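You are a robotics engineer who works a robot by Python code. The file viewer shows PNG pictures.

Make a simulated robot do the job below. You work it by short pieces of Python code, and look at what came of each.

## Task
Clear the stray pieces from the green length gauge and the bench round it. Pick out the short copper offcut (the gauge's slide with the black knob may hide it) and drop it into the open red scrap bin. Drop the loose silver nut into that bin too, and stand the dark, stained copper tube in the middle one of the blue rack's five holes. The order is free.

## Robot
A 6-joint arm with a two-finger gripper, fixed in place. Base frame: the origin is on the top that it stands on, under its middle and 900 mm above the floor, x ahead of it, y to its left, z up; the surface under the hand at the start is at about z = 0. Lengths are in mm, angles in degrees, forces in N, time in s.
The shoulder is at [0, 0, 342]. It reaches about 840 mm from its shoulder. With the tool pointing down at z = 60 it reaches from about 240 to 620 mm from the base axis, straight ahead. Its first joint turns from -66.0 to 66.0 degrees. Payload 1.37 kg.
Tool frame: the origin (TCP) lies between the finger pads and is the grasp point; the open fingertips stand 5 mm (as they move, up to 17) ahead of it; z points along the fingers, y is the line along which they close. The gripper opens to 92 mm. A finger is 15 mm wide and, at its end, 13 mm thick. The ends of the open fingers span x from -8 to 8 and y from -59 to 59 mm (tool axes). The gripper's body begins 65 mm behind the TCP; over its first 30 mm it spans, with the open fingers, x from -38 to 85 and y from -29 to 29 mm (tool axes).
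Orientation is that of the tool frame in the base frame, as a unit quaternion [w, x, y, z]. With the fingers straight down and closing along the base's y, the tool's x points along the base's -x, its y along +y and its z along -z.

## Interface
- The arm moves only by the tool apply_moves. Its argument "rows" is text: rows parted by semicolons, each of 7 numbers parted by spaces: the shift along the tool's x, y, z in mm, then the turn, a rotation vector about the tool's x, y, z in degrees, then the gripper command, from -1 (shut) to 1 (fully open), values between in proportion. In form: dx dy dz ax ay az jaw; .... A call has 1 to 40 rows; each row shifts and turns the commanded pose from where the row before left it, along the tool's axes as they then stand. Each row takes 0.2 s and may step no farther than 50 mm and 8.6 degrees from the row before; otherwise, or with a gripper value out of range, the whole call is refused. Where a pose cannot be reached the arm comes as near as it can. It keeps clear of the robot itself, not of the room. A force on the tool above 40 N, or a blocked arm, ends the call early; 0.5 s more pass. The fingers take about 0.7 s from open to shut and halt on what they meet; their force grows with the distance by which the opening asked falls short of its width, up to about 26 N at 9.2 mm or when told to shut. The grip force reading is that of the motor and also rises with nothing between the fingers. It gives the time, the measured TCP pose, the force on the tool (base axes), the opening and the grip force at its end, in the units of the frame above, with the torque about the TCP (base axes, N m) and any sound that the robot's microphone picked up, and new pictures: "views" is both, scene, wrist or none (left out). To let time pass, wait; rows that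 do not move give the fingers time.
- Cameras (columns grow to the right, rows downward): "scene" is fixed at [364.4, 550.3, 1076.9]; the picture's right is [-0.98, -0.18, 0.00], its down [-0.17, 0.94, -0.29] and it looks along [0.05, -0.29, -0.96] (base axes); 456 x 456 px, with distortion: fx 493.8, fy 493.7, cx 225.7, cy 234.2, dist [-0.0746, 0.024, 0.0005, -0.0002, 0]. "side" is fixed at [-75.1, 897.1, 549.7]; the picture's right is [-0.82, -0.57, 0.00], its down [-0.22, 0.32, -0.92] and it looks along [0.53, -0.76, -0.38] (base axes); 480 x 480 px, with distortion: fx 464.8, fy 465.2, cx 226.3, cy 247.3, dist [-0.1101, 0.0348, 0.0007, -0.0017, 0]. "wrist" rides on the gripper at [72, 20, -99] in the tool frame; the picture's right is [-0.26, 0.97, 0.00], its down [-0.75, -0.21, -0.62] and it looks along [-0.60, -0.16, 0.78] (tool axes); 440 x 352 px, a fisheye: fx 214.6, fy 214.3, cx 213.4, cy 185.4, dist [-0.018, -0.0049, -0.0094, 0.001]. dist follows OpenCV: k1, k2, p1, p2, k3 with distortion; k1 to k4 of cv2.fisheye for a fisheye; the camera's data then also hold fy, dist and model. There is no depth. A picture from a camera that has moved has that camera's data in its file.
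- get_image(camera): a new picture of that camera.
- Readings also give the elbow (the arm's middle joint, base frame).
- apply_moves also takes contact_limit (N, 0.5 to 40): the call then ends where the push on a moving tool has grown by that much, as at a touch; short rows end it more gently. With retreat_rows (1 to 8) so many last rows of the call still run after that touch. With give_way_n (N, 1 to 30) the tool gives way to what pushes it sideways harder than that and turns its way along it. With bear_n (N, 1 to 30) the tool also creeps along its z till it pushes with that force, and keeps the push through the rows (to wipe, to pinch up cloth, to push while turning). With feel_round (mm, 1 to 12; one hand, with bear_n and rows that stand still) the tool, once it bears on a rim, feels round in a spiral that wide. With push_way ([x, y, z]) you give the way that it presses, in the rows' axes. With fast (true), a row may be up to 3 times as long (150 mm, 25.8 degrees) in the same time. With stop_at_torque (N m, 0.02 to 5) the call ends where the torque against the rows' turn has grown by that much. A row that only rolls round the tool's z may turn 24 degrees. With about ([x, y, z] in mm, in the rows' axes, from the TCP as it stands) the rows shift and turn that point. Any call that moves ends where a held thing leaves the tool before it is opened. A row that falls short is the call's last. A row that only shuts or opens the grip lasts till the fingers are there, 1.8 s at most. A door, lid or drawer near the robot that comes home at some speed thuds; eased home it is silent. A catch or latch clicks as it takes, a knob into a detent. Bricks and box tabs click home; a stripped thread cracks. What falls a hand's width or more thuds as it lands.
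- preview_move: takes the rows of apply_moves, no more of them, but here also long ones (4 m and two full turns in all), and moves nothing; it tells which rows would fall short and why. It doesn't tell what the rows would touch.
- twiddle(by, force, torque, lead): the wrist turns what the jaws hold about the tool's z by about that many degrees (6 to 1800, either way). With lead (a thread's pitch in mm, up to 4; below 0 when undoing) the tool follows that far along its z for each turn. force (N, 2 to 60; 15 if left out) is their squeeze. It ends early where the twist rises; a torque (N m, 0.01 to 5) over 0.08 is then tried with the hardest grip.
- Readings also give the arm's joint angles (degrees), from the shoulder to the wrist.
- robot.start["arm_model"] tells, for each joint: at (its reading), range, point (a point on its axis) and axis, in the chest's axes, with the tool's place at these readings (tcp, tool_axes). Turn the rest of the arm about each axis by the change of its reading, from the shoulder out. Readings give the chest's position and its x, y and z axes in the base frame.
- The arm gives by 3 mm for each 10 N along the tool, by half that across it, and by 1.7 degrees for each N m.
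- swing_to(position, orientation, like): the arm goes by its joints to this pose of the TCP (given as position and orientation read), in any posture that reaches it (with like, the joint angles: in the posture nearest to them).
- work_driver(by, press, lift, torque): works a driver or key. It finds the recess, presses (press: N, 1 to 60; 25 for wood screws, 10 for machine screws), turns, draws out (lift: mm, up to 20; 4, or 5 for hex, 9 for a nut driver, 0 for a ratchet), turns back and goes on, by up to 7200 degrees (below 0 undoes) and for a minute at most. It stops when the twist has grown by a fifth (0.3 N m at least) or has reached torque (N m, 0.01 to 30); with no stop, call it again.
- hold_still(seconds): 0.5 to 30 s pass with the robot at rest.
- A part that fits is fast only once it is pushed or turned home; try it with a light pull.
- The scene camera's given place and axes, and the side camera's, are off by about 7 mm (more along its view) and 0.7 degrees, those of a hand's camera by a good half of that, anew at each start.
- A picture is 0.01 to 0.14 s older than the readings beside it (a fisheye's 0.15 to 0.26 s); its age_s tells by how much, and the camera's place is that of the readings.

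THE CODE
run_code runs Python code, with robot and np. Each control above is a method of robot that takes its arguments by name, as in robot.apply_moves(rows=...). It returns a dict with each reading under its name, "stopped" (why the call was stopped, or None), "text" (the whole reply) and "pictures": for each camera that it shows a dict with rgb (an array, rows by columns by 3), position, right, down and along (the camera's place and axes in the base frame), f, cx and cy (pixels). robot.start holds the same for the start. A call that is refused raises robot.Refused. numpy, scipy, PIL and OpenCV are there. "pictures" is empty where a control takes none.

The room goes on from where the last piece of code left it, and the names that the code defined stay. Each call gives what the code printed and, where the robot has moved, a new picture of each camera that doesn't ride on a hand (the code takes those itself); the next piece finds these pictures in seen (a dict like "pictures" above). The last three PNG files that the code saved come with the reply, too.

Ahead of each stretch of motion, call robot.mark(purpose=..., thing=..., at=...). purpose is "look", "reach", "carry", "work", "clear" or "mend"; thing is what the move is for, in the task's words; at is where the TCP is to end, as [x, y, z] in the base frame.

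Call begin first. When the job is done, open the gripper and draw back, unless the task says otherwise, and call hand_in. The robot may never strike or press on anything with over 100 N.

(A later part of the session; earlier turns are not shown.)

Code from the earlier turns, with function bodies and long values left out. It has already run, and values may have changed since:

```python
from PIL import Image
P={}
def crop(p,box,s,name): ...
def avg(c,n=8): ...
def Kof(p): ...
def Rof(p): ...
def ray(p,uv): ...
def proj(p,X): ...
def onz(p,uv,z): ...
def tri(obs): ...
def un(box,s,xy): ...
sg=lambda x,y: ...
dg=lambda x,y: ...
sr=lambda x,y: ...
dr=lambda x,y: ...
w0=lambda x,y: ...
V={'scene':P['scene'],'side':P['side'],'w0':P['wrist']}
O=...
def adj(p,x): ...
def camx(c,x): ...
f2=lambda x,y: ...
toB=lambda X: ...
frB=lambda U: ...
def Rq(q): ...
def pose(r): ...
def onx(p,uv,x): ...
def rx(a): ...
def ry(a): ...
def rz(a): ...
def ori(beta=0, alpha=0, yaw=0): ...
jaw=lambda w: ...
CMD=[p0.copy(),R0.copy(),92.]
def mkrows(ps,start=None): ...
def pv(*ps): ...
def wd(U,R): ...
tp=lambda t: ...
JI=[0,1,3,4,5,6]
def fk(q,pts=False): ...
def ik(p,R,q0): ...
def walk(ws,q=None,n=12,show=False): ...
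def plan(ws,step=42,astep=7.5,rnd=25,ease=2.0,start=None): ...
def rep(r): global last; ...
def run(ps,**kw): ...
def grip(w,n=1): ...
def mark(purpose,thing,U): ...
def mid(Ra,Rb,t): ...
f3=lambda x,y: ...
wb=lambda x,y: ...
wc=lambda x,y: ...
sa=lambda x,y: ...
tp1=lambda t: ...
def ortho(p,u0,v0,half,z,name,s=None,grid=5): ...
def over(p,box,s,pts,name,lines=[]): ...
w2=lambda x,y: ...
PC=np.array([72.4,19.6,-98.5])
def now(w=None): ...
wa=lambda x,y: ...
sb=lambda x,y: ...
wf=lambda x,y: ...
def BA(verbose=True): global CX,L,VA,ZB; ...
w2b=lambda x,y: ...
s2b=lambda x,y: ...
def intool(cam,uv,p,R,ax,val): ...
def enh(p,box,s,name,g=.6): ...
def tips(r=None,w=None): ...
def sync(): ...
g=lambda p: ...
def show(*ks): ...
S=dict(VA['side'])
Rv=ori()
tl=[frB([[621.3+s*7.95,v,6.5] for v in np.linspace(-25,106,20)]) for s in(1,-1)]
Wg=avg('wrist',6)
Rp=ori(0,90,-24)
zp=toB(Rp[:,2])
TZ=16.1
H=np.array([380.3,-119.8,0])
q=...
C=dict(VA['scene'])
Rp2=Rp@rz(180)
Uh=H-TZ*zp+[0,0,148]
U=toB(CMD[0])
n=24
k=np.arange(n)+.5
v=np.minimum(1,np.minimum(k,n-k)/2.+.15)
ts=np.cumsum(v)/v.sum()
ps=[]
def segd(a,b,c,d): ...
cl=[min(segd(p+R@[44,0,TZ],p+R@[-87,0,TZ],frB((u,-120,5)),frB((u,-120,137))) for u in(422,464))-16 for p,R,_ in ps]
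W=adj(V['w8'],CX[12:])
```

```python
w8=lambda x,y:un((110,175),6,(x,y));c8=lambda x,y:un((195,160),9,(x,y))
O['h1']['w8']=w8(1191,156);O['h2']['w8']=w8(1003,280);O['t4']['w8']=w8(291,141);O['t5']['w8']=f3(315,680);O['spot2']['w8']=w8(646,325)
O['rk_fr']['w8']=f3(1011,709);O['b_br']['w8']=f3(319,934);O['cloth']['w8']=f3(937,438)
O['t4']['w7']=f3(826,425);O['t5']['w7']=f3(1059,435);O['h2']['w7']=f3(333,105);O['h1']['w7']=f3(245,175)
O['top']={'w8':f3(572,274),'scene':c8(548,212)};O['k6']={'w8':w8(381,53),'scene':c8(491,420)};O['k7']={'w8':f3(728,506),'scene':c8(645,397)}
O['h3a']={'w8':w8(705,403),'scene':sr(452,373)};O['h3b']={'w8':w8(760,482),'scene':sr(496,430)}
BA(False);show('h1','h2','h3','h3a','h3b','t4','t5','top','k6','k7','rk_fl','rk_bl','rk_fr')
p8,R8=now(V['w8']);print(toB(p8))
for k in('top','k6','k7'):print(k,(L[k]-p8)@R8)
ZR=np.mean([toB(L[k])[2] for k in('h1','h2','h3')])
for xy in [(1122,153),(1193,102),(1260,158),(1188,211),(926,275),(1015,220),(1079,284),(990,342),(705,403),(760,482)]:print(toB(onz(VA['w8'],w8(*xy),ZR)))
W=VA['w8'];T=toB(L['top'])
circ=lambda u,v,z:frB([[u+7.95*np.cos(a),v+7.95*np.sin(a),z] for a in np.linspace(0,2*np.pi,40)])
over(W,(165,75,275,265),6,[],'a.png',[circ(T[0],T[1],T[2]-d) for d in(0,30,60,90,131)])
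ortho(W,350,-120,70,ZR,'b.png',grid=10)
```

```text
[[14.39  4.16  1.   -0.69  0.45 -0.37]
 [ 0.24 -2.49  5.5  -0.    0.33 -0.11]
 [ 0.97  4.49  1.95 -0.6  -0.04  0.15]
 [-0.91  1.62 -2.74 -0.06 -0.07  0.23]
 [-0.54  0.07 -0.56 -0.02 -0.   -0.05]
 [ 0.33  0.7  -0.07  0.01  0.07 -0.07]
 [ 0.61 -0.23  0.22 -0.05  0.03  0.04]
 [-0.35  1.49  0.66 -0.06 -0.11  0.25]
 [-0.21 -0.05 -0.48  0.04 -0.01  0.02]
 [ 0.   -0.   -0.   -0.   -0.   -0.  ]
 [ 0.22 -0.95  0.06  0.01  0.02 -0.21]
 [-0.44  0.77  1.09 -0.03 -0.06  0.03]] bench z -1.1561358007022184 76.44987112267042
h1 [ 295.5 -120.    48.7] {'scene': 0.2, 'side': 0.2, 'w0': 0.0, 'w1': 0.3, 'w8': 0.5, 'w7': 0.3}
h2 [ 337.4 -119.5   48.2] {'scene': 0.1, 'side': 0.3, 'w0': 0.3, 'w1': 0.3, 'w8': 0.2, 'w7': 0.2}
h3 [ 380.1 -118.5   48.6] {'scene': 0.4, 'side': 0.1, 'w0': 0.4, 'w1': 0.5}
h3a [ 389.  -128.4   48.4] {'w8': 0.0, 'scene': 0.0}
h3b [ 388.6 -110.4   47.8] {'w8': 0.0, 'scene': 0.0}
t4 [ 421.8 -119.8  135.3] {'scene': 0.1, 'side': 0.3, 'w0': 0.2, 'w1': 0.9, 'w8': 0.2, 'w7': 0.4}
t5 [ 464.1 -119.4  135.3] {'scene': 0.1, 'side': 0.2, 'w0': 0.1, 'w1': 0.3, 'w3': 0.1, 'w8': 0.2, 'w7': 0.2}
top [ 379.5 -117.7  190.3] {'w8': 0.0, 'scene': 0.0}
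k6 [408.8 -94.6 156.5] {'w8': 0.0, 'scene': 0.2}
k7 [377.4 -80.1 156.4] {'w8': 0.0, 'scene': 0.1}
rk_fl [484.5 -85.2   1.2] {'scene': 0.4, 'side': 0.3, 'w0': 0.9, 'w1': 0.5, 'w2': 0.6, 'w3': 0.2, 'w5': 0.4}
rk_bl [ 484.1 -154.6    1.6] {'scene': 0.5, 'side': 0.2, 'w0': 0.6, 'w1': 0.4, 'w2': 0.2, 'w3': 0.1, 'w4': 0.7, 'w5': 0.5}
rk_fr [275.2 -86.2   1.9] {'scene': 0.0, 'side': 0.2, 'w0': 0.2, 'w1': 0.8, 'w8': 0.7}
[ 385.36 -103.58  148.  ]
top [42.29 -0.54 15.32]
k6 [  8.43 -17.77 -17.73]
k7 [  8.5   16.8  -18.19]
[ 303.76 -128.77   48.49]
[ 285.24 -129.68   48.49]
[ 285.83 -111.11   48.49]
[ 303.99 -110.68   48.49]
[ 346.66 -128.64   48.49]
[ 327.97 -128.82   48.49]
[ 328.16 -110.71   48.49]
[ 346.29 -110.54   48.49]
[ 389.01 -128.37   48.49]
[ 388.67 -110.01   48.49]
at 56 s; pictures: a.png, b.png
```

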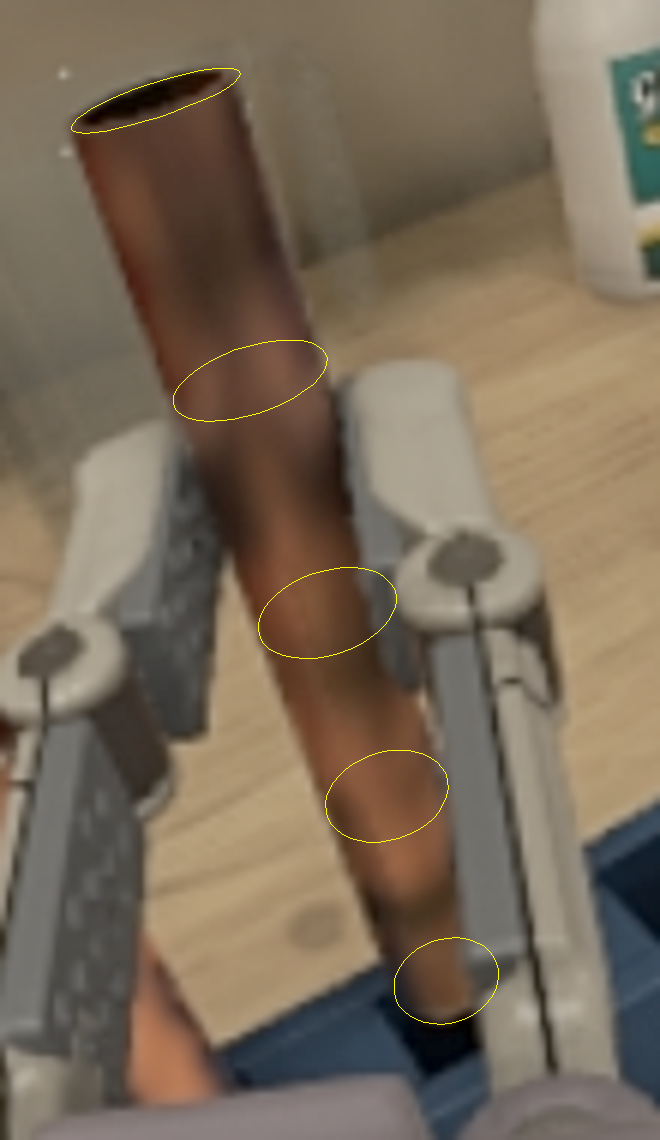

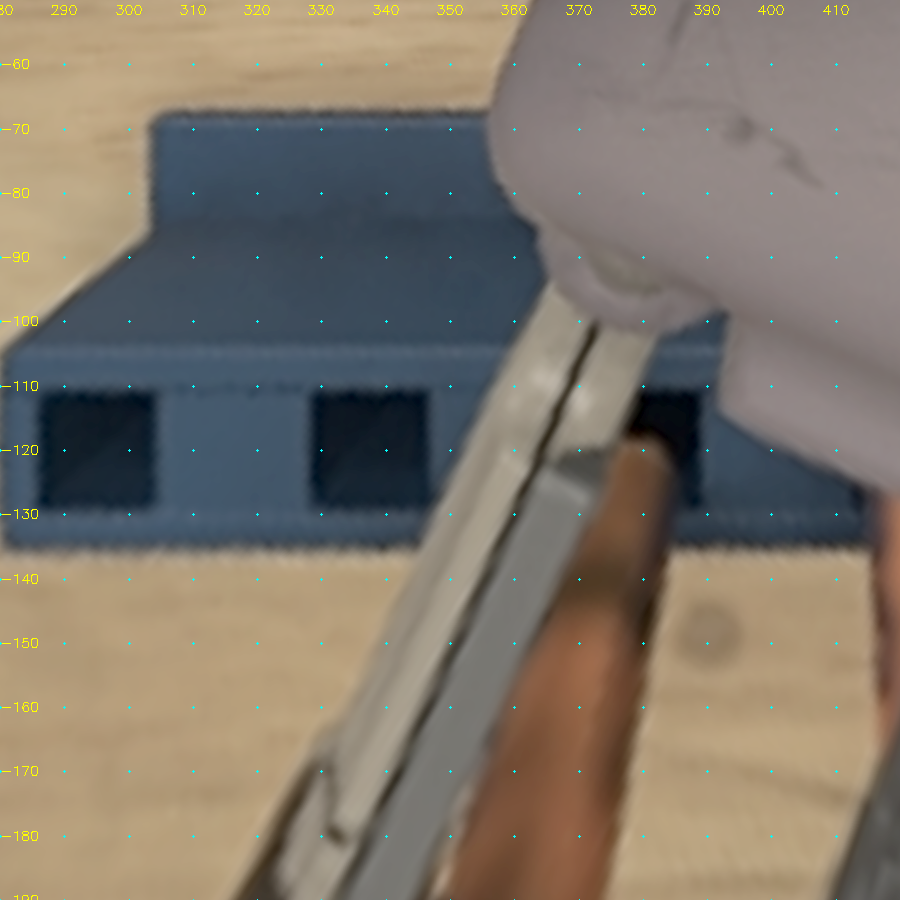

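```python
U=toB(CMD[0]);U1=U+[.1,-1.6,-6];U2=U1+[0,0,-51]
mark('carry','dark, stained copper tube',U2)
r=run(plan([(U1,Rp2,10),(U2,Rp2,10)],step=3.5,ease=0,rnd=1),contact_limit=3);sync()
w=avg('wrist',4);enh(w,(110,75,330,290),4,'a.png',.7)
C['rgb']=avg('scene')['rgb'];enh(C,(195,160,305,260),9,'b.png',.8)
```

```text
U [ 385.9 -106.4   94.6] cmd [ 385.5 -105.2   91. ] rot err [-0.13  0.04  0.23] F [-0.8 -0.3  0.1] w 16.1 14.6 J [-53.5, 83.2, 0.0, 79.7, -58.6, 99.1, -14.2] stopped stopped in row 17: the force on the tool changed by as much as was asked; the commanded pose now lies on the row's line, as far along as the tool got
   joints allow a turn about the tool's z of: [180.0, -150.0]
   stopped in row 17: the force on the tool changed by as much as was asked; the commanded pose now lies on the row's line, as far along as the tool got
now [ 386.35 -106.05   94.05]
at 60 s; pictures: scene, side, a.png, b.png
```

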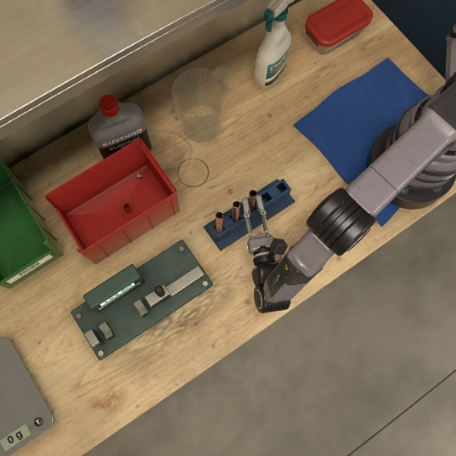

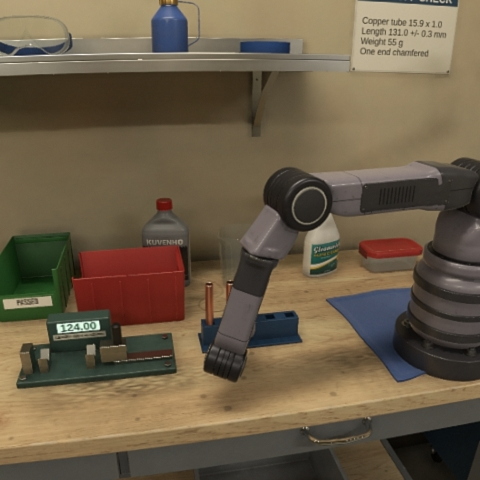

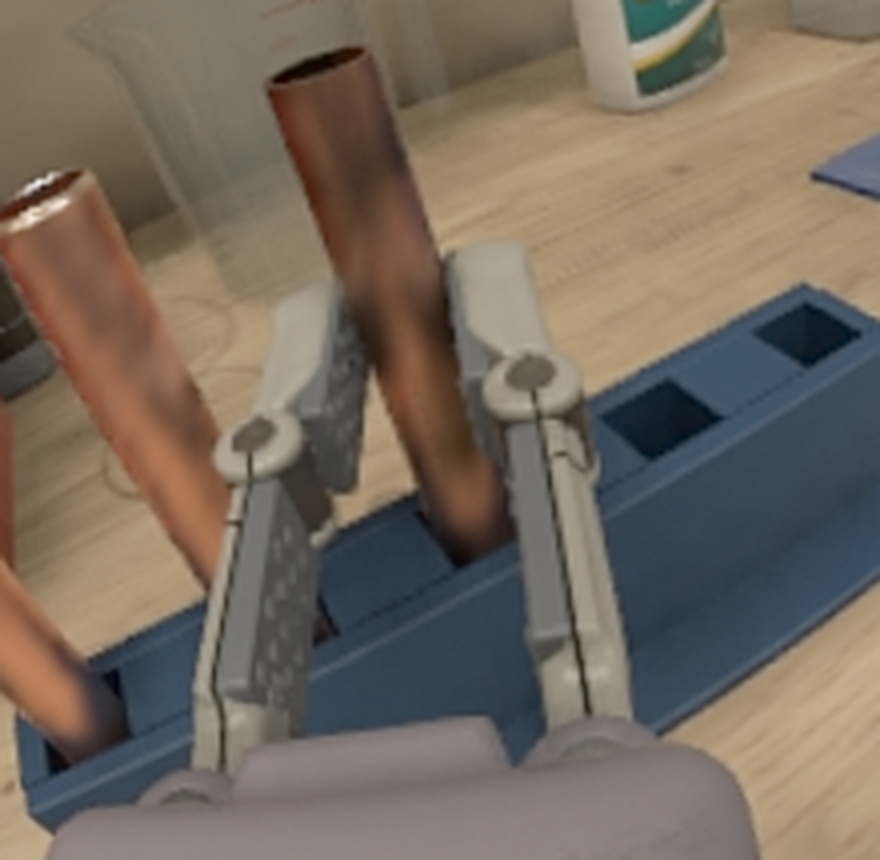

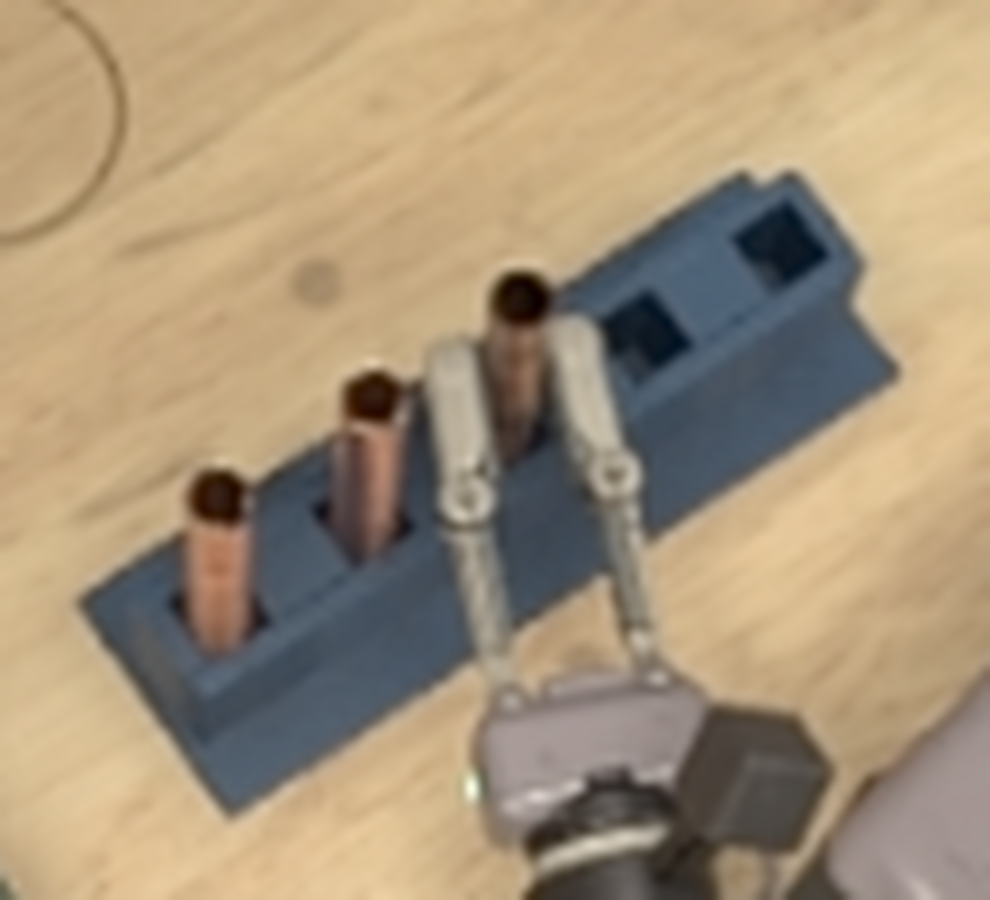

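```python
U=toB(CMD[0]);Ue=U-65*zp+[0,0,130]
mark('clear','dark, stained copper tube',Ue)
grip(23)
ps=plan([(U-58*zp+[0,0,10],Rp2,23),(U-62*zp+[0,0,55],Rp2,40),(Ue,Rp2,92)],step=22,rnd=12,ease=3)
run(ps+[ps[-1]]*2)
w=avg('wrist',4);crop(w,(0,0,440,352),2,'a.png')
Cf=avg('scene');crop(Cf,(35,125,315,395),4,'b.png')
d=np.abs(Cf['rgb'].astype(int)-P['scene']['rgb'].astype(int)).sum(2)
Image.fromarray(np.clip(d*2,0,255).astype(np.uint8)).resize((912,912)).save('c.png')
```

```text
U [ 385.9 -106.4   94.5] cmd [ 386.4 -106.    94.1] rot err [ 0.05 -0.03  0.18] F [ 0.3 -1.   0.1] w 22.8 0.1 J [-53.5, 83.3, 0.0, 79.7, -58.6, 99.1, -14.2] stopped None
   mean force: [0.24, 0.05, 0.46]
   joints allow a turn about the tool's z of: [180.0, -150.0]
U [411.3 -48.5 224. ] cmd [412.8 -46.7 224.1] rot err [ 0.09 -0.32  0.18] F [-0.1  0.2  0. ] w 91.8 0.0 J [-59.8, 66.9, 0.0, 83.6, -55.0, 107.7, -23.6] stopped None
   mean force: [0.11, 0.2, 0.17]
   joints allow a turn about the tool's z of: [190.0, -140.0]
at 63 s; pictures: scene, side, a.png, b.png, c.png
```

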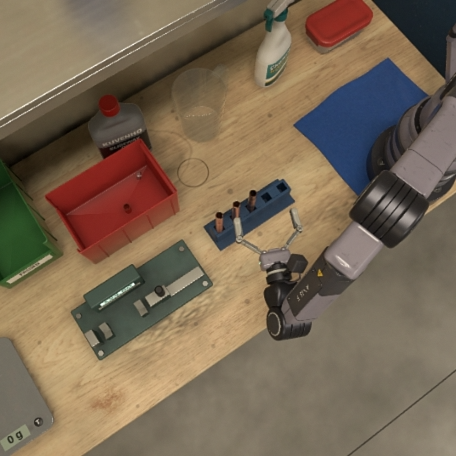

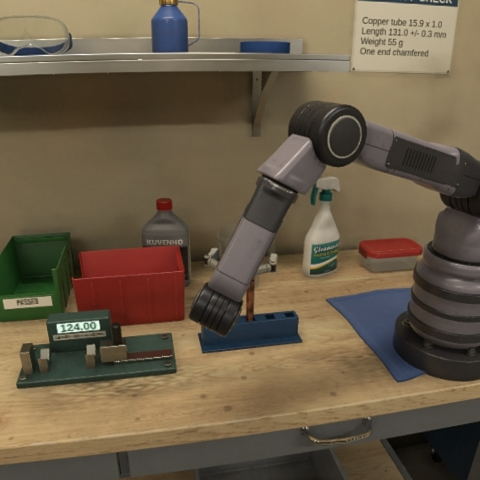

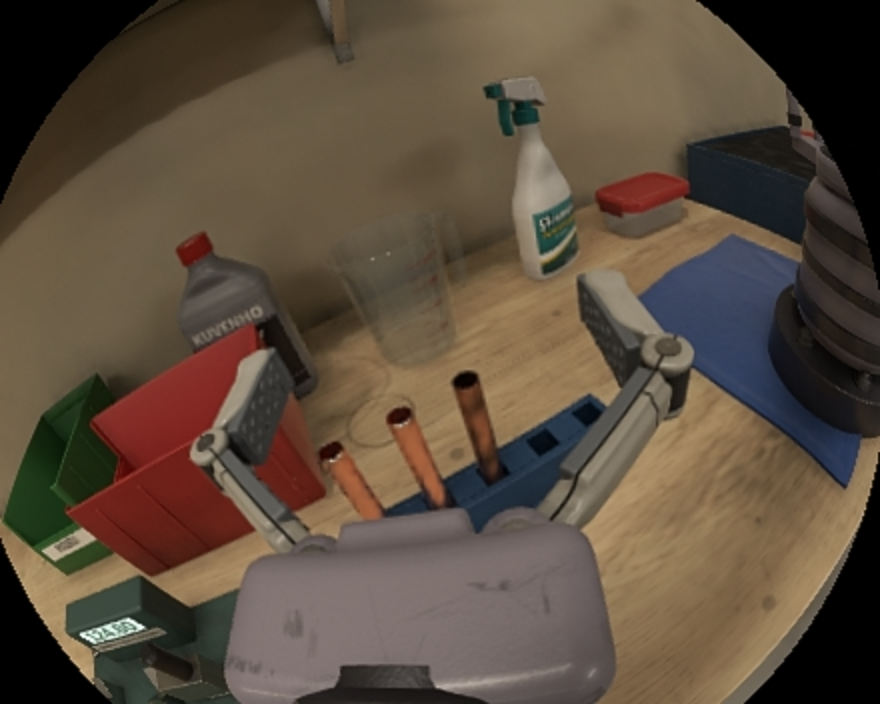

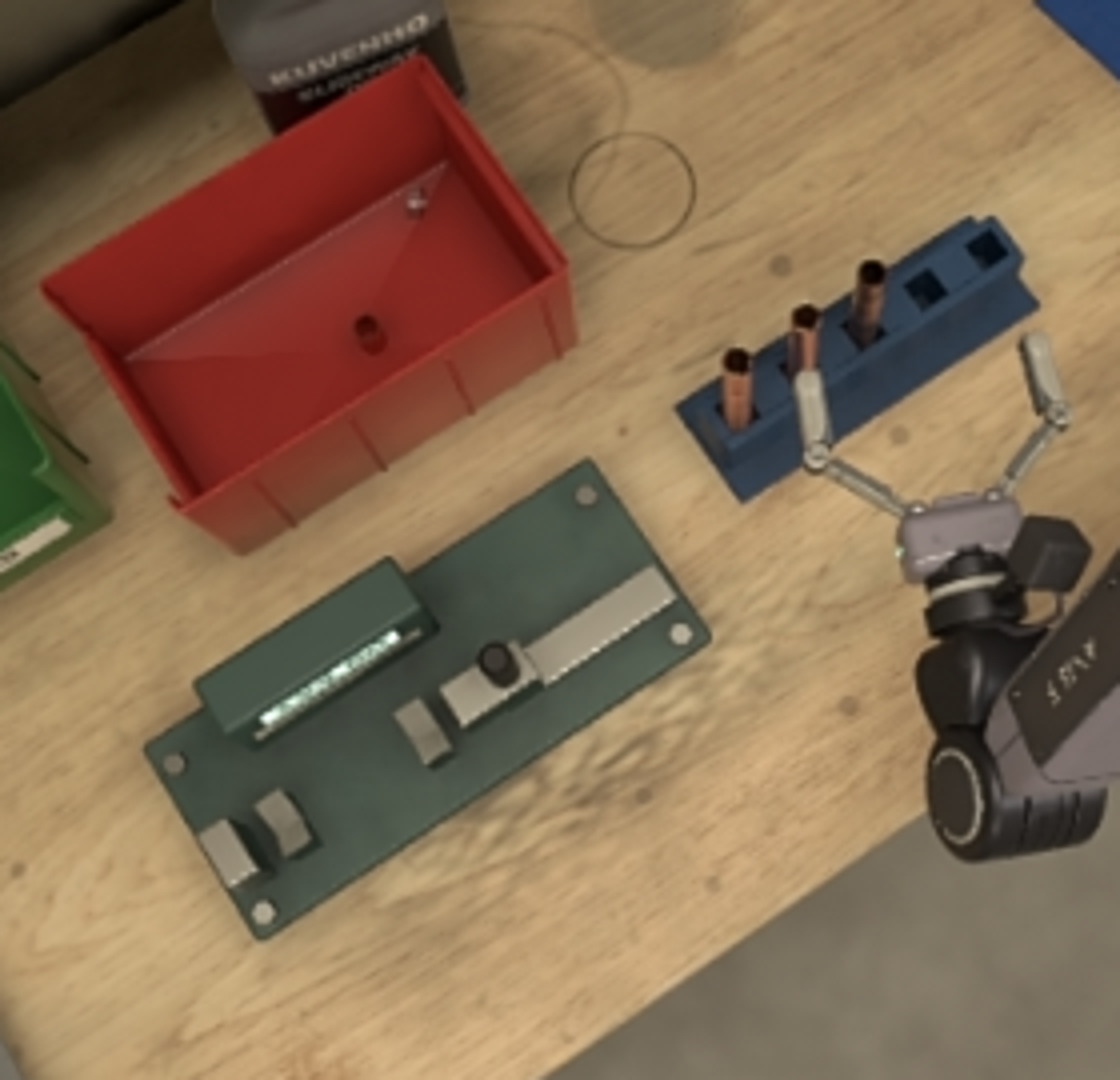

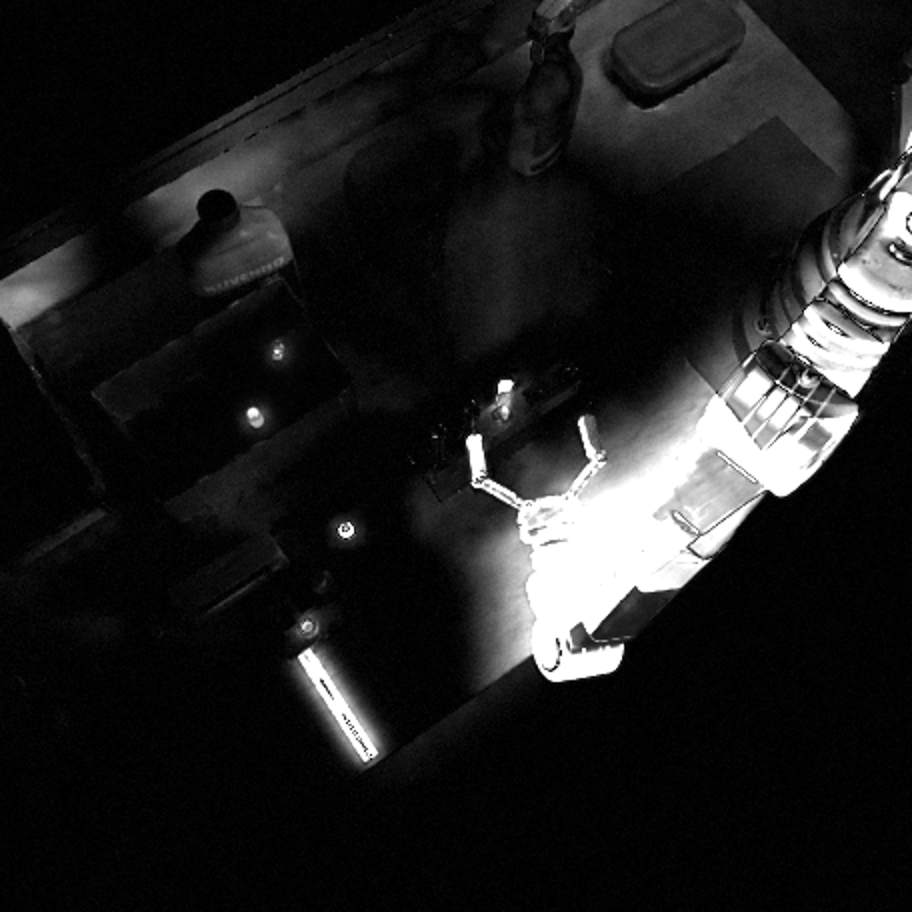

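Request:
hand_in()

```text
Handed in.
```

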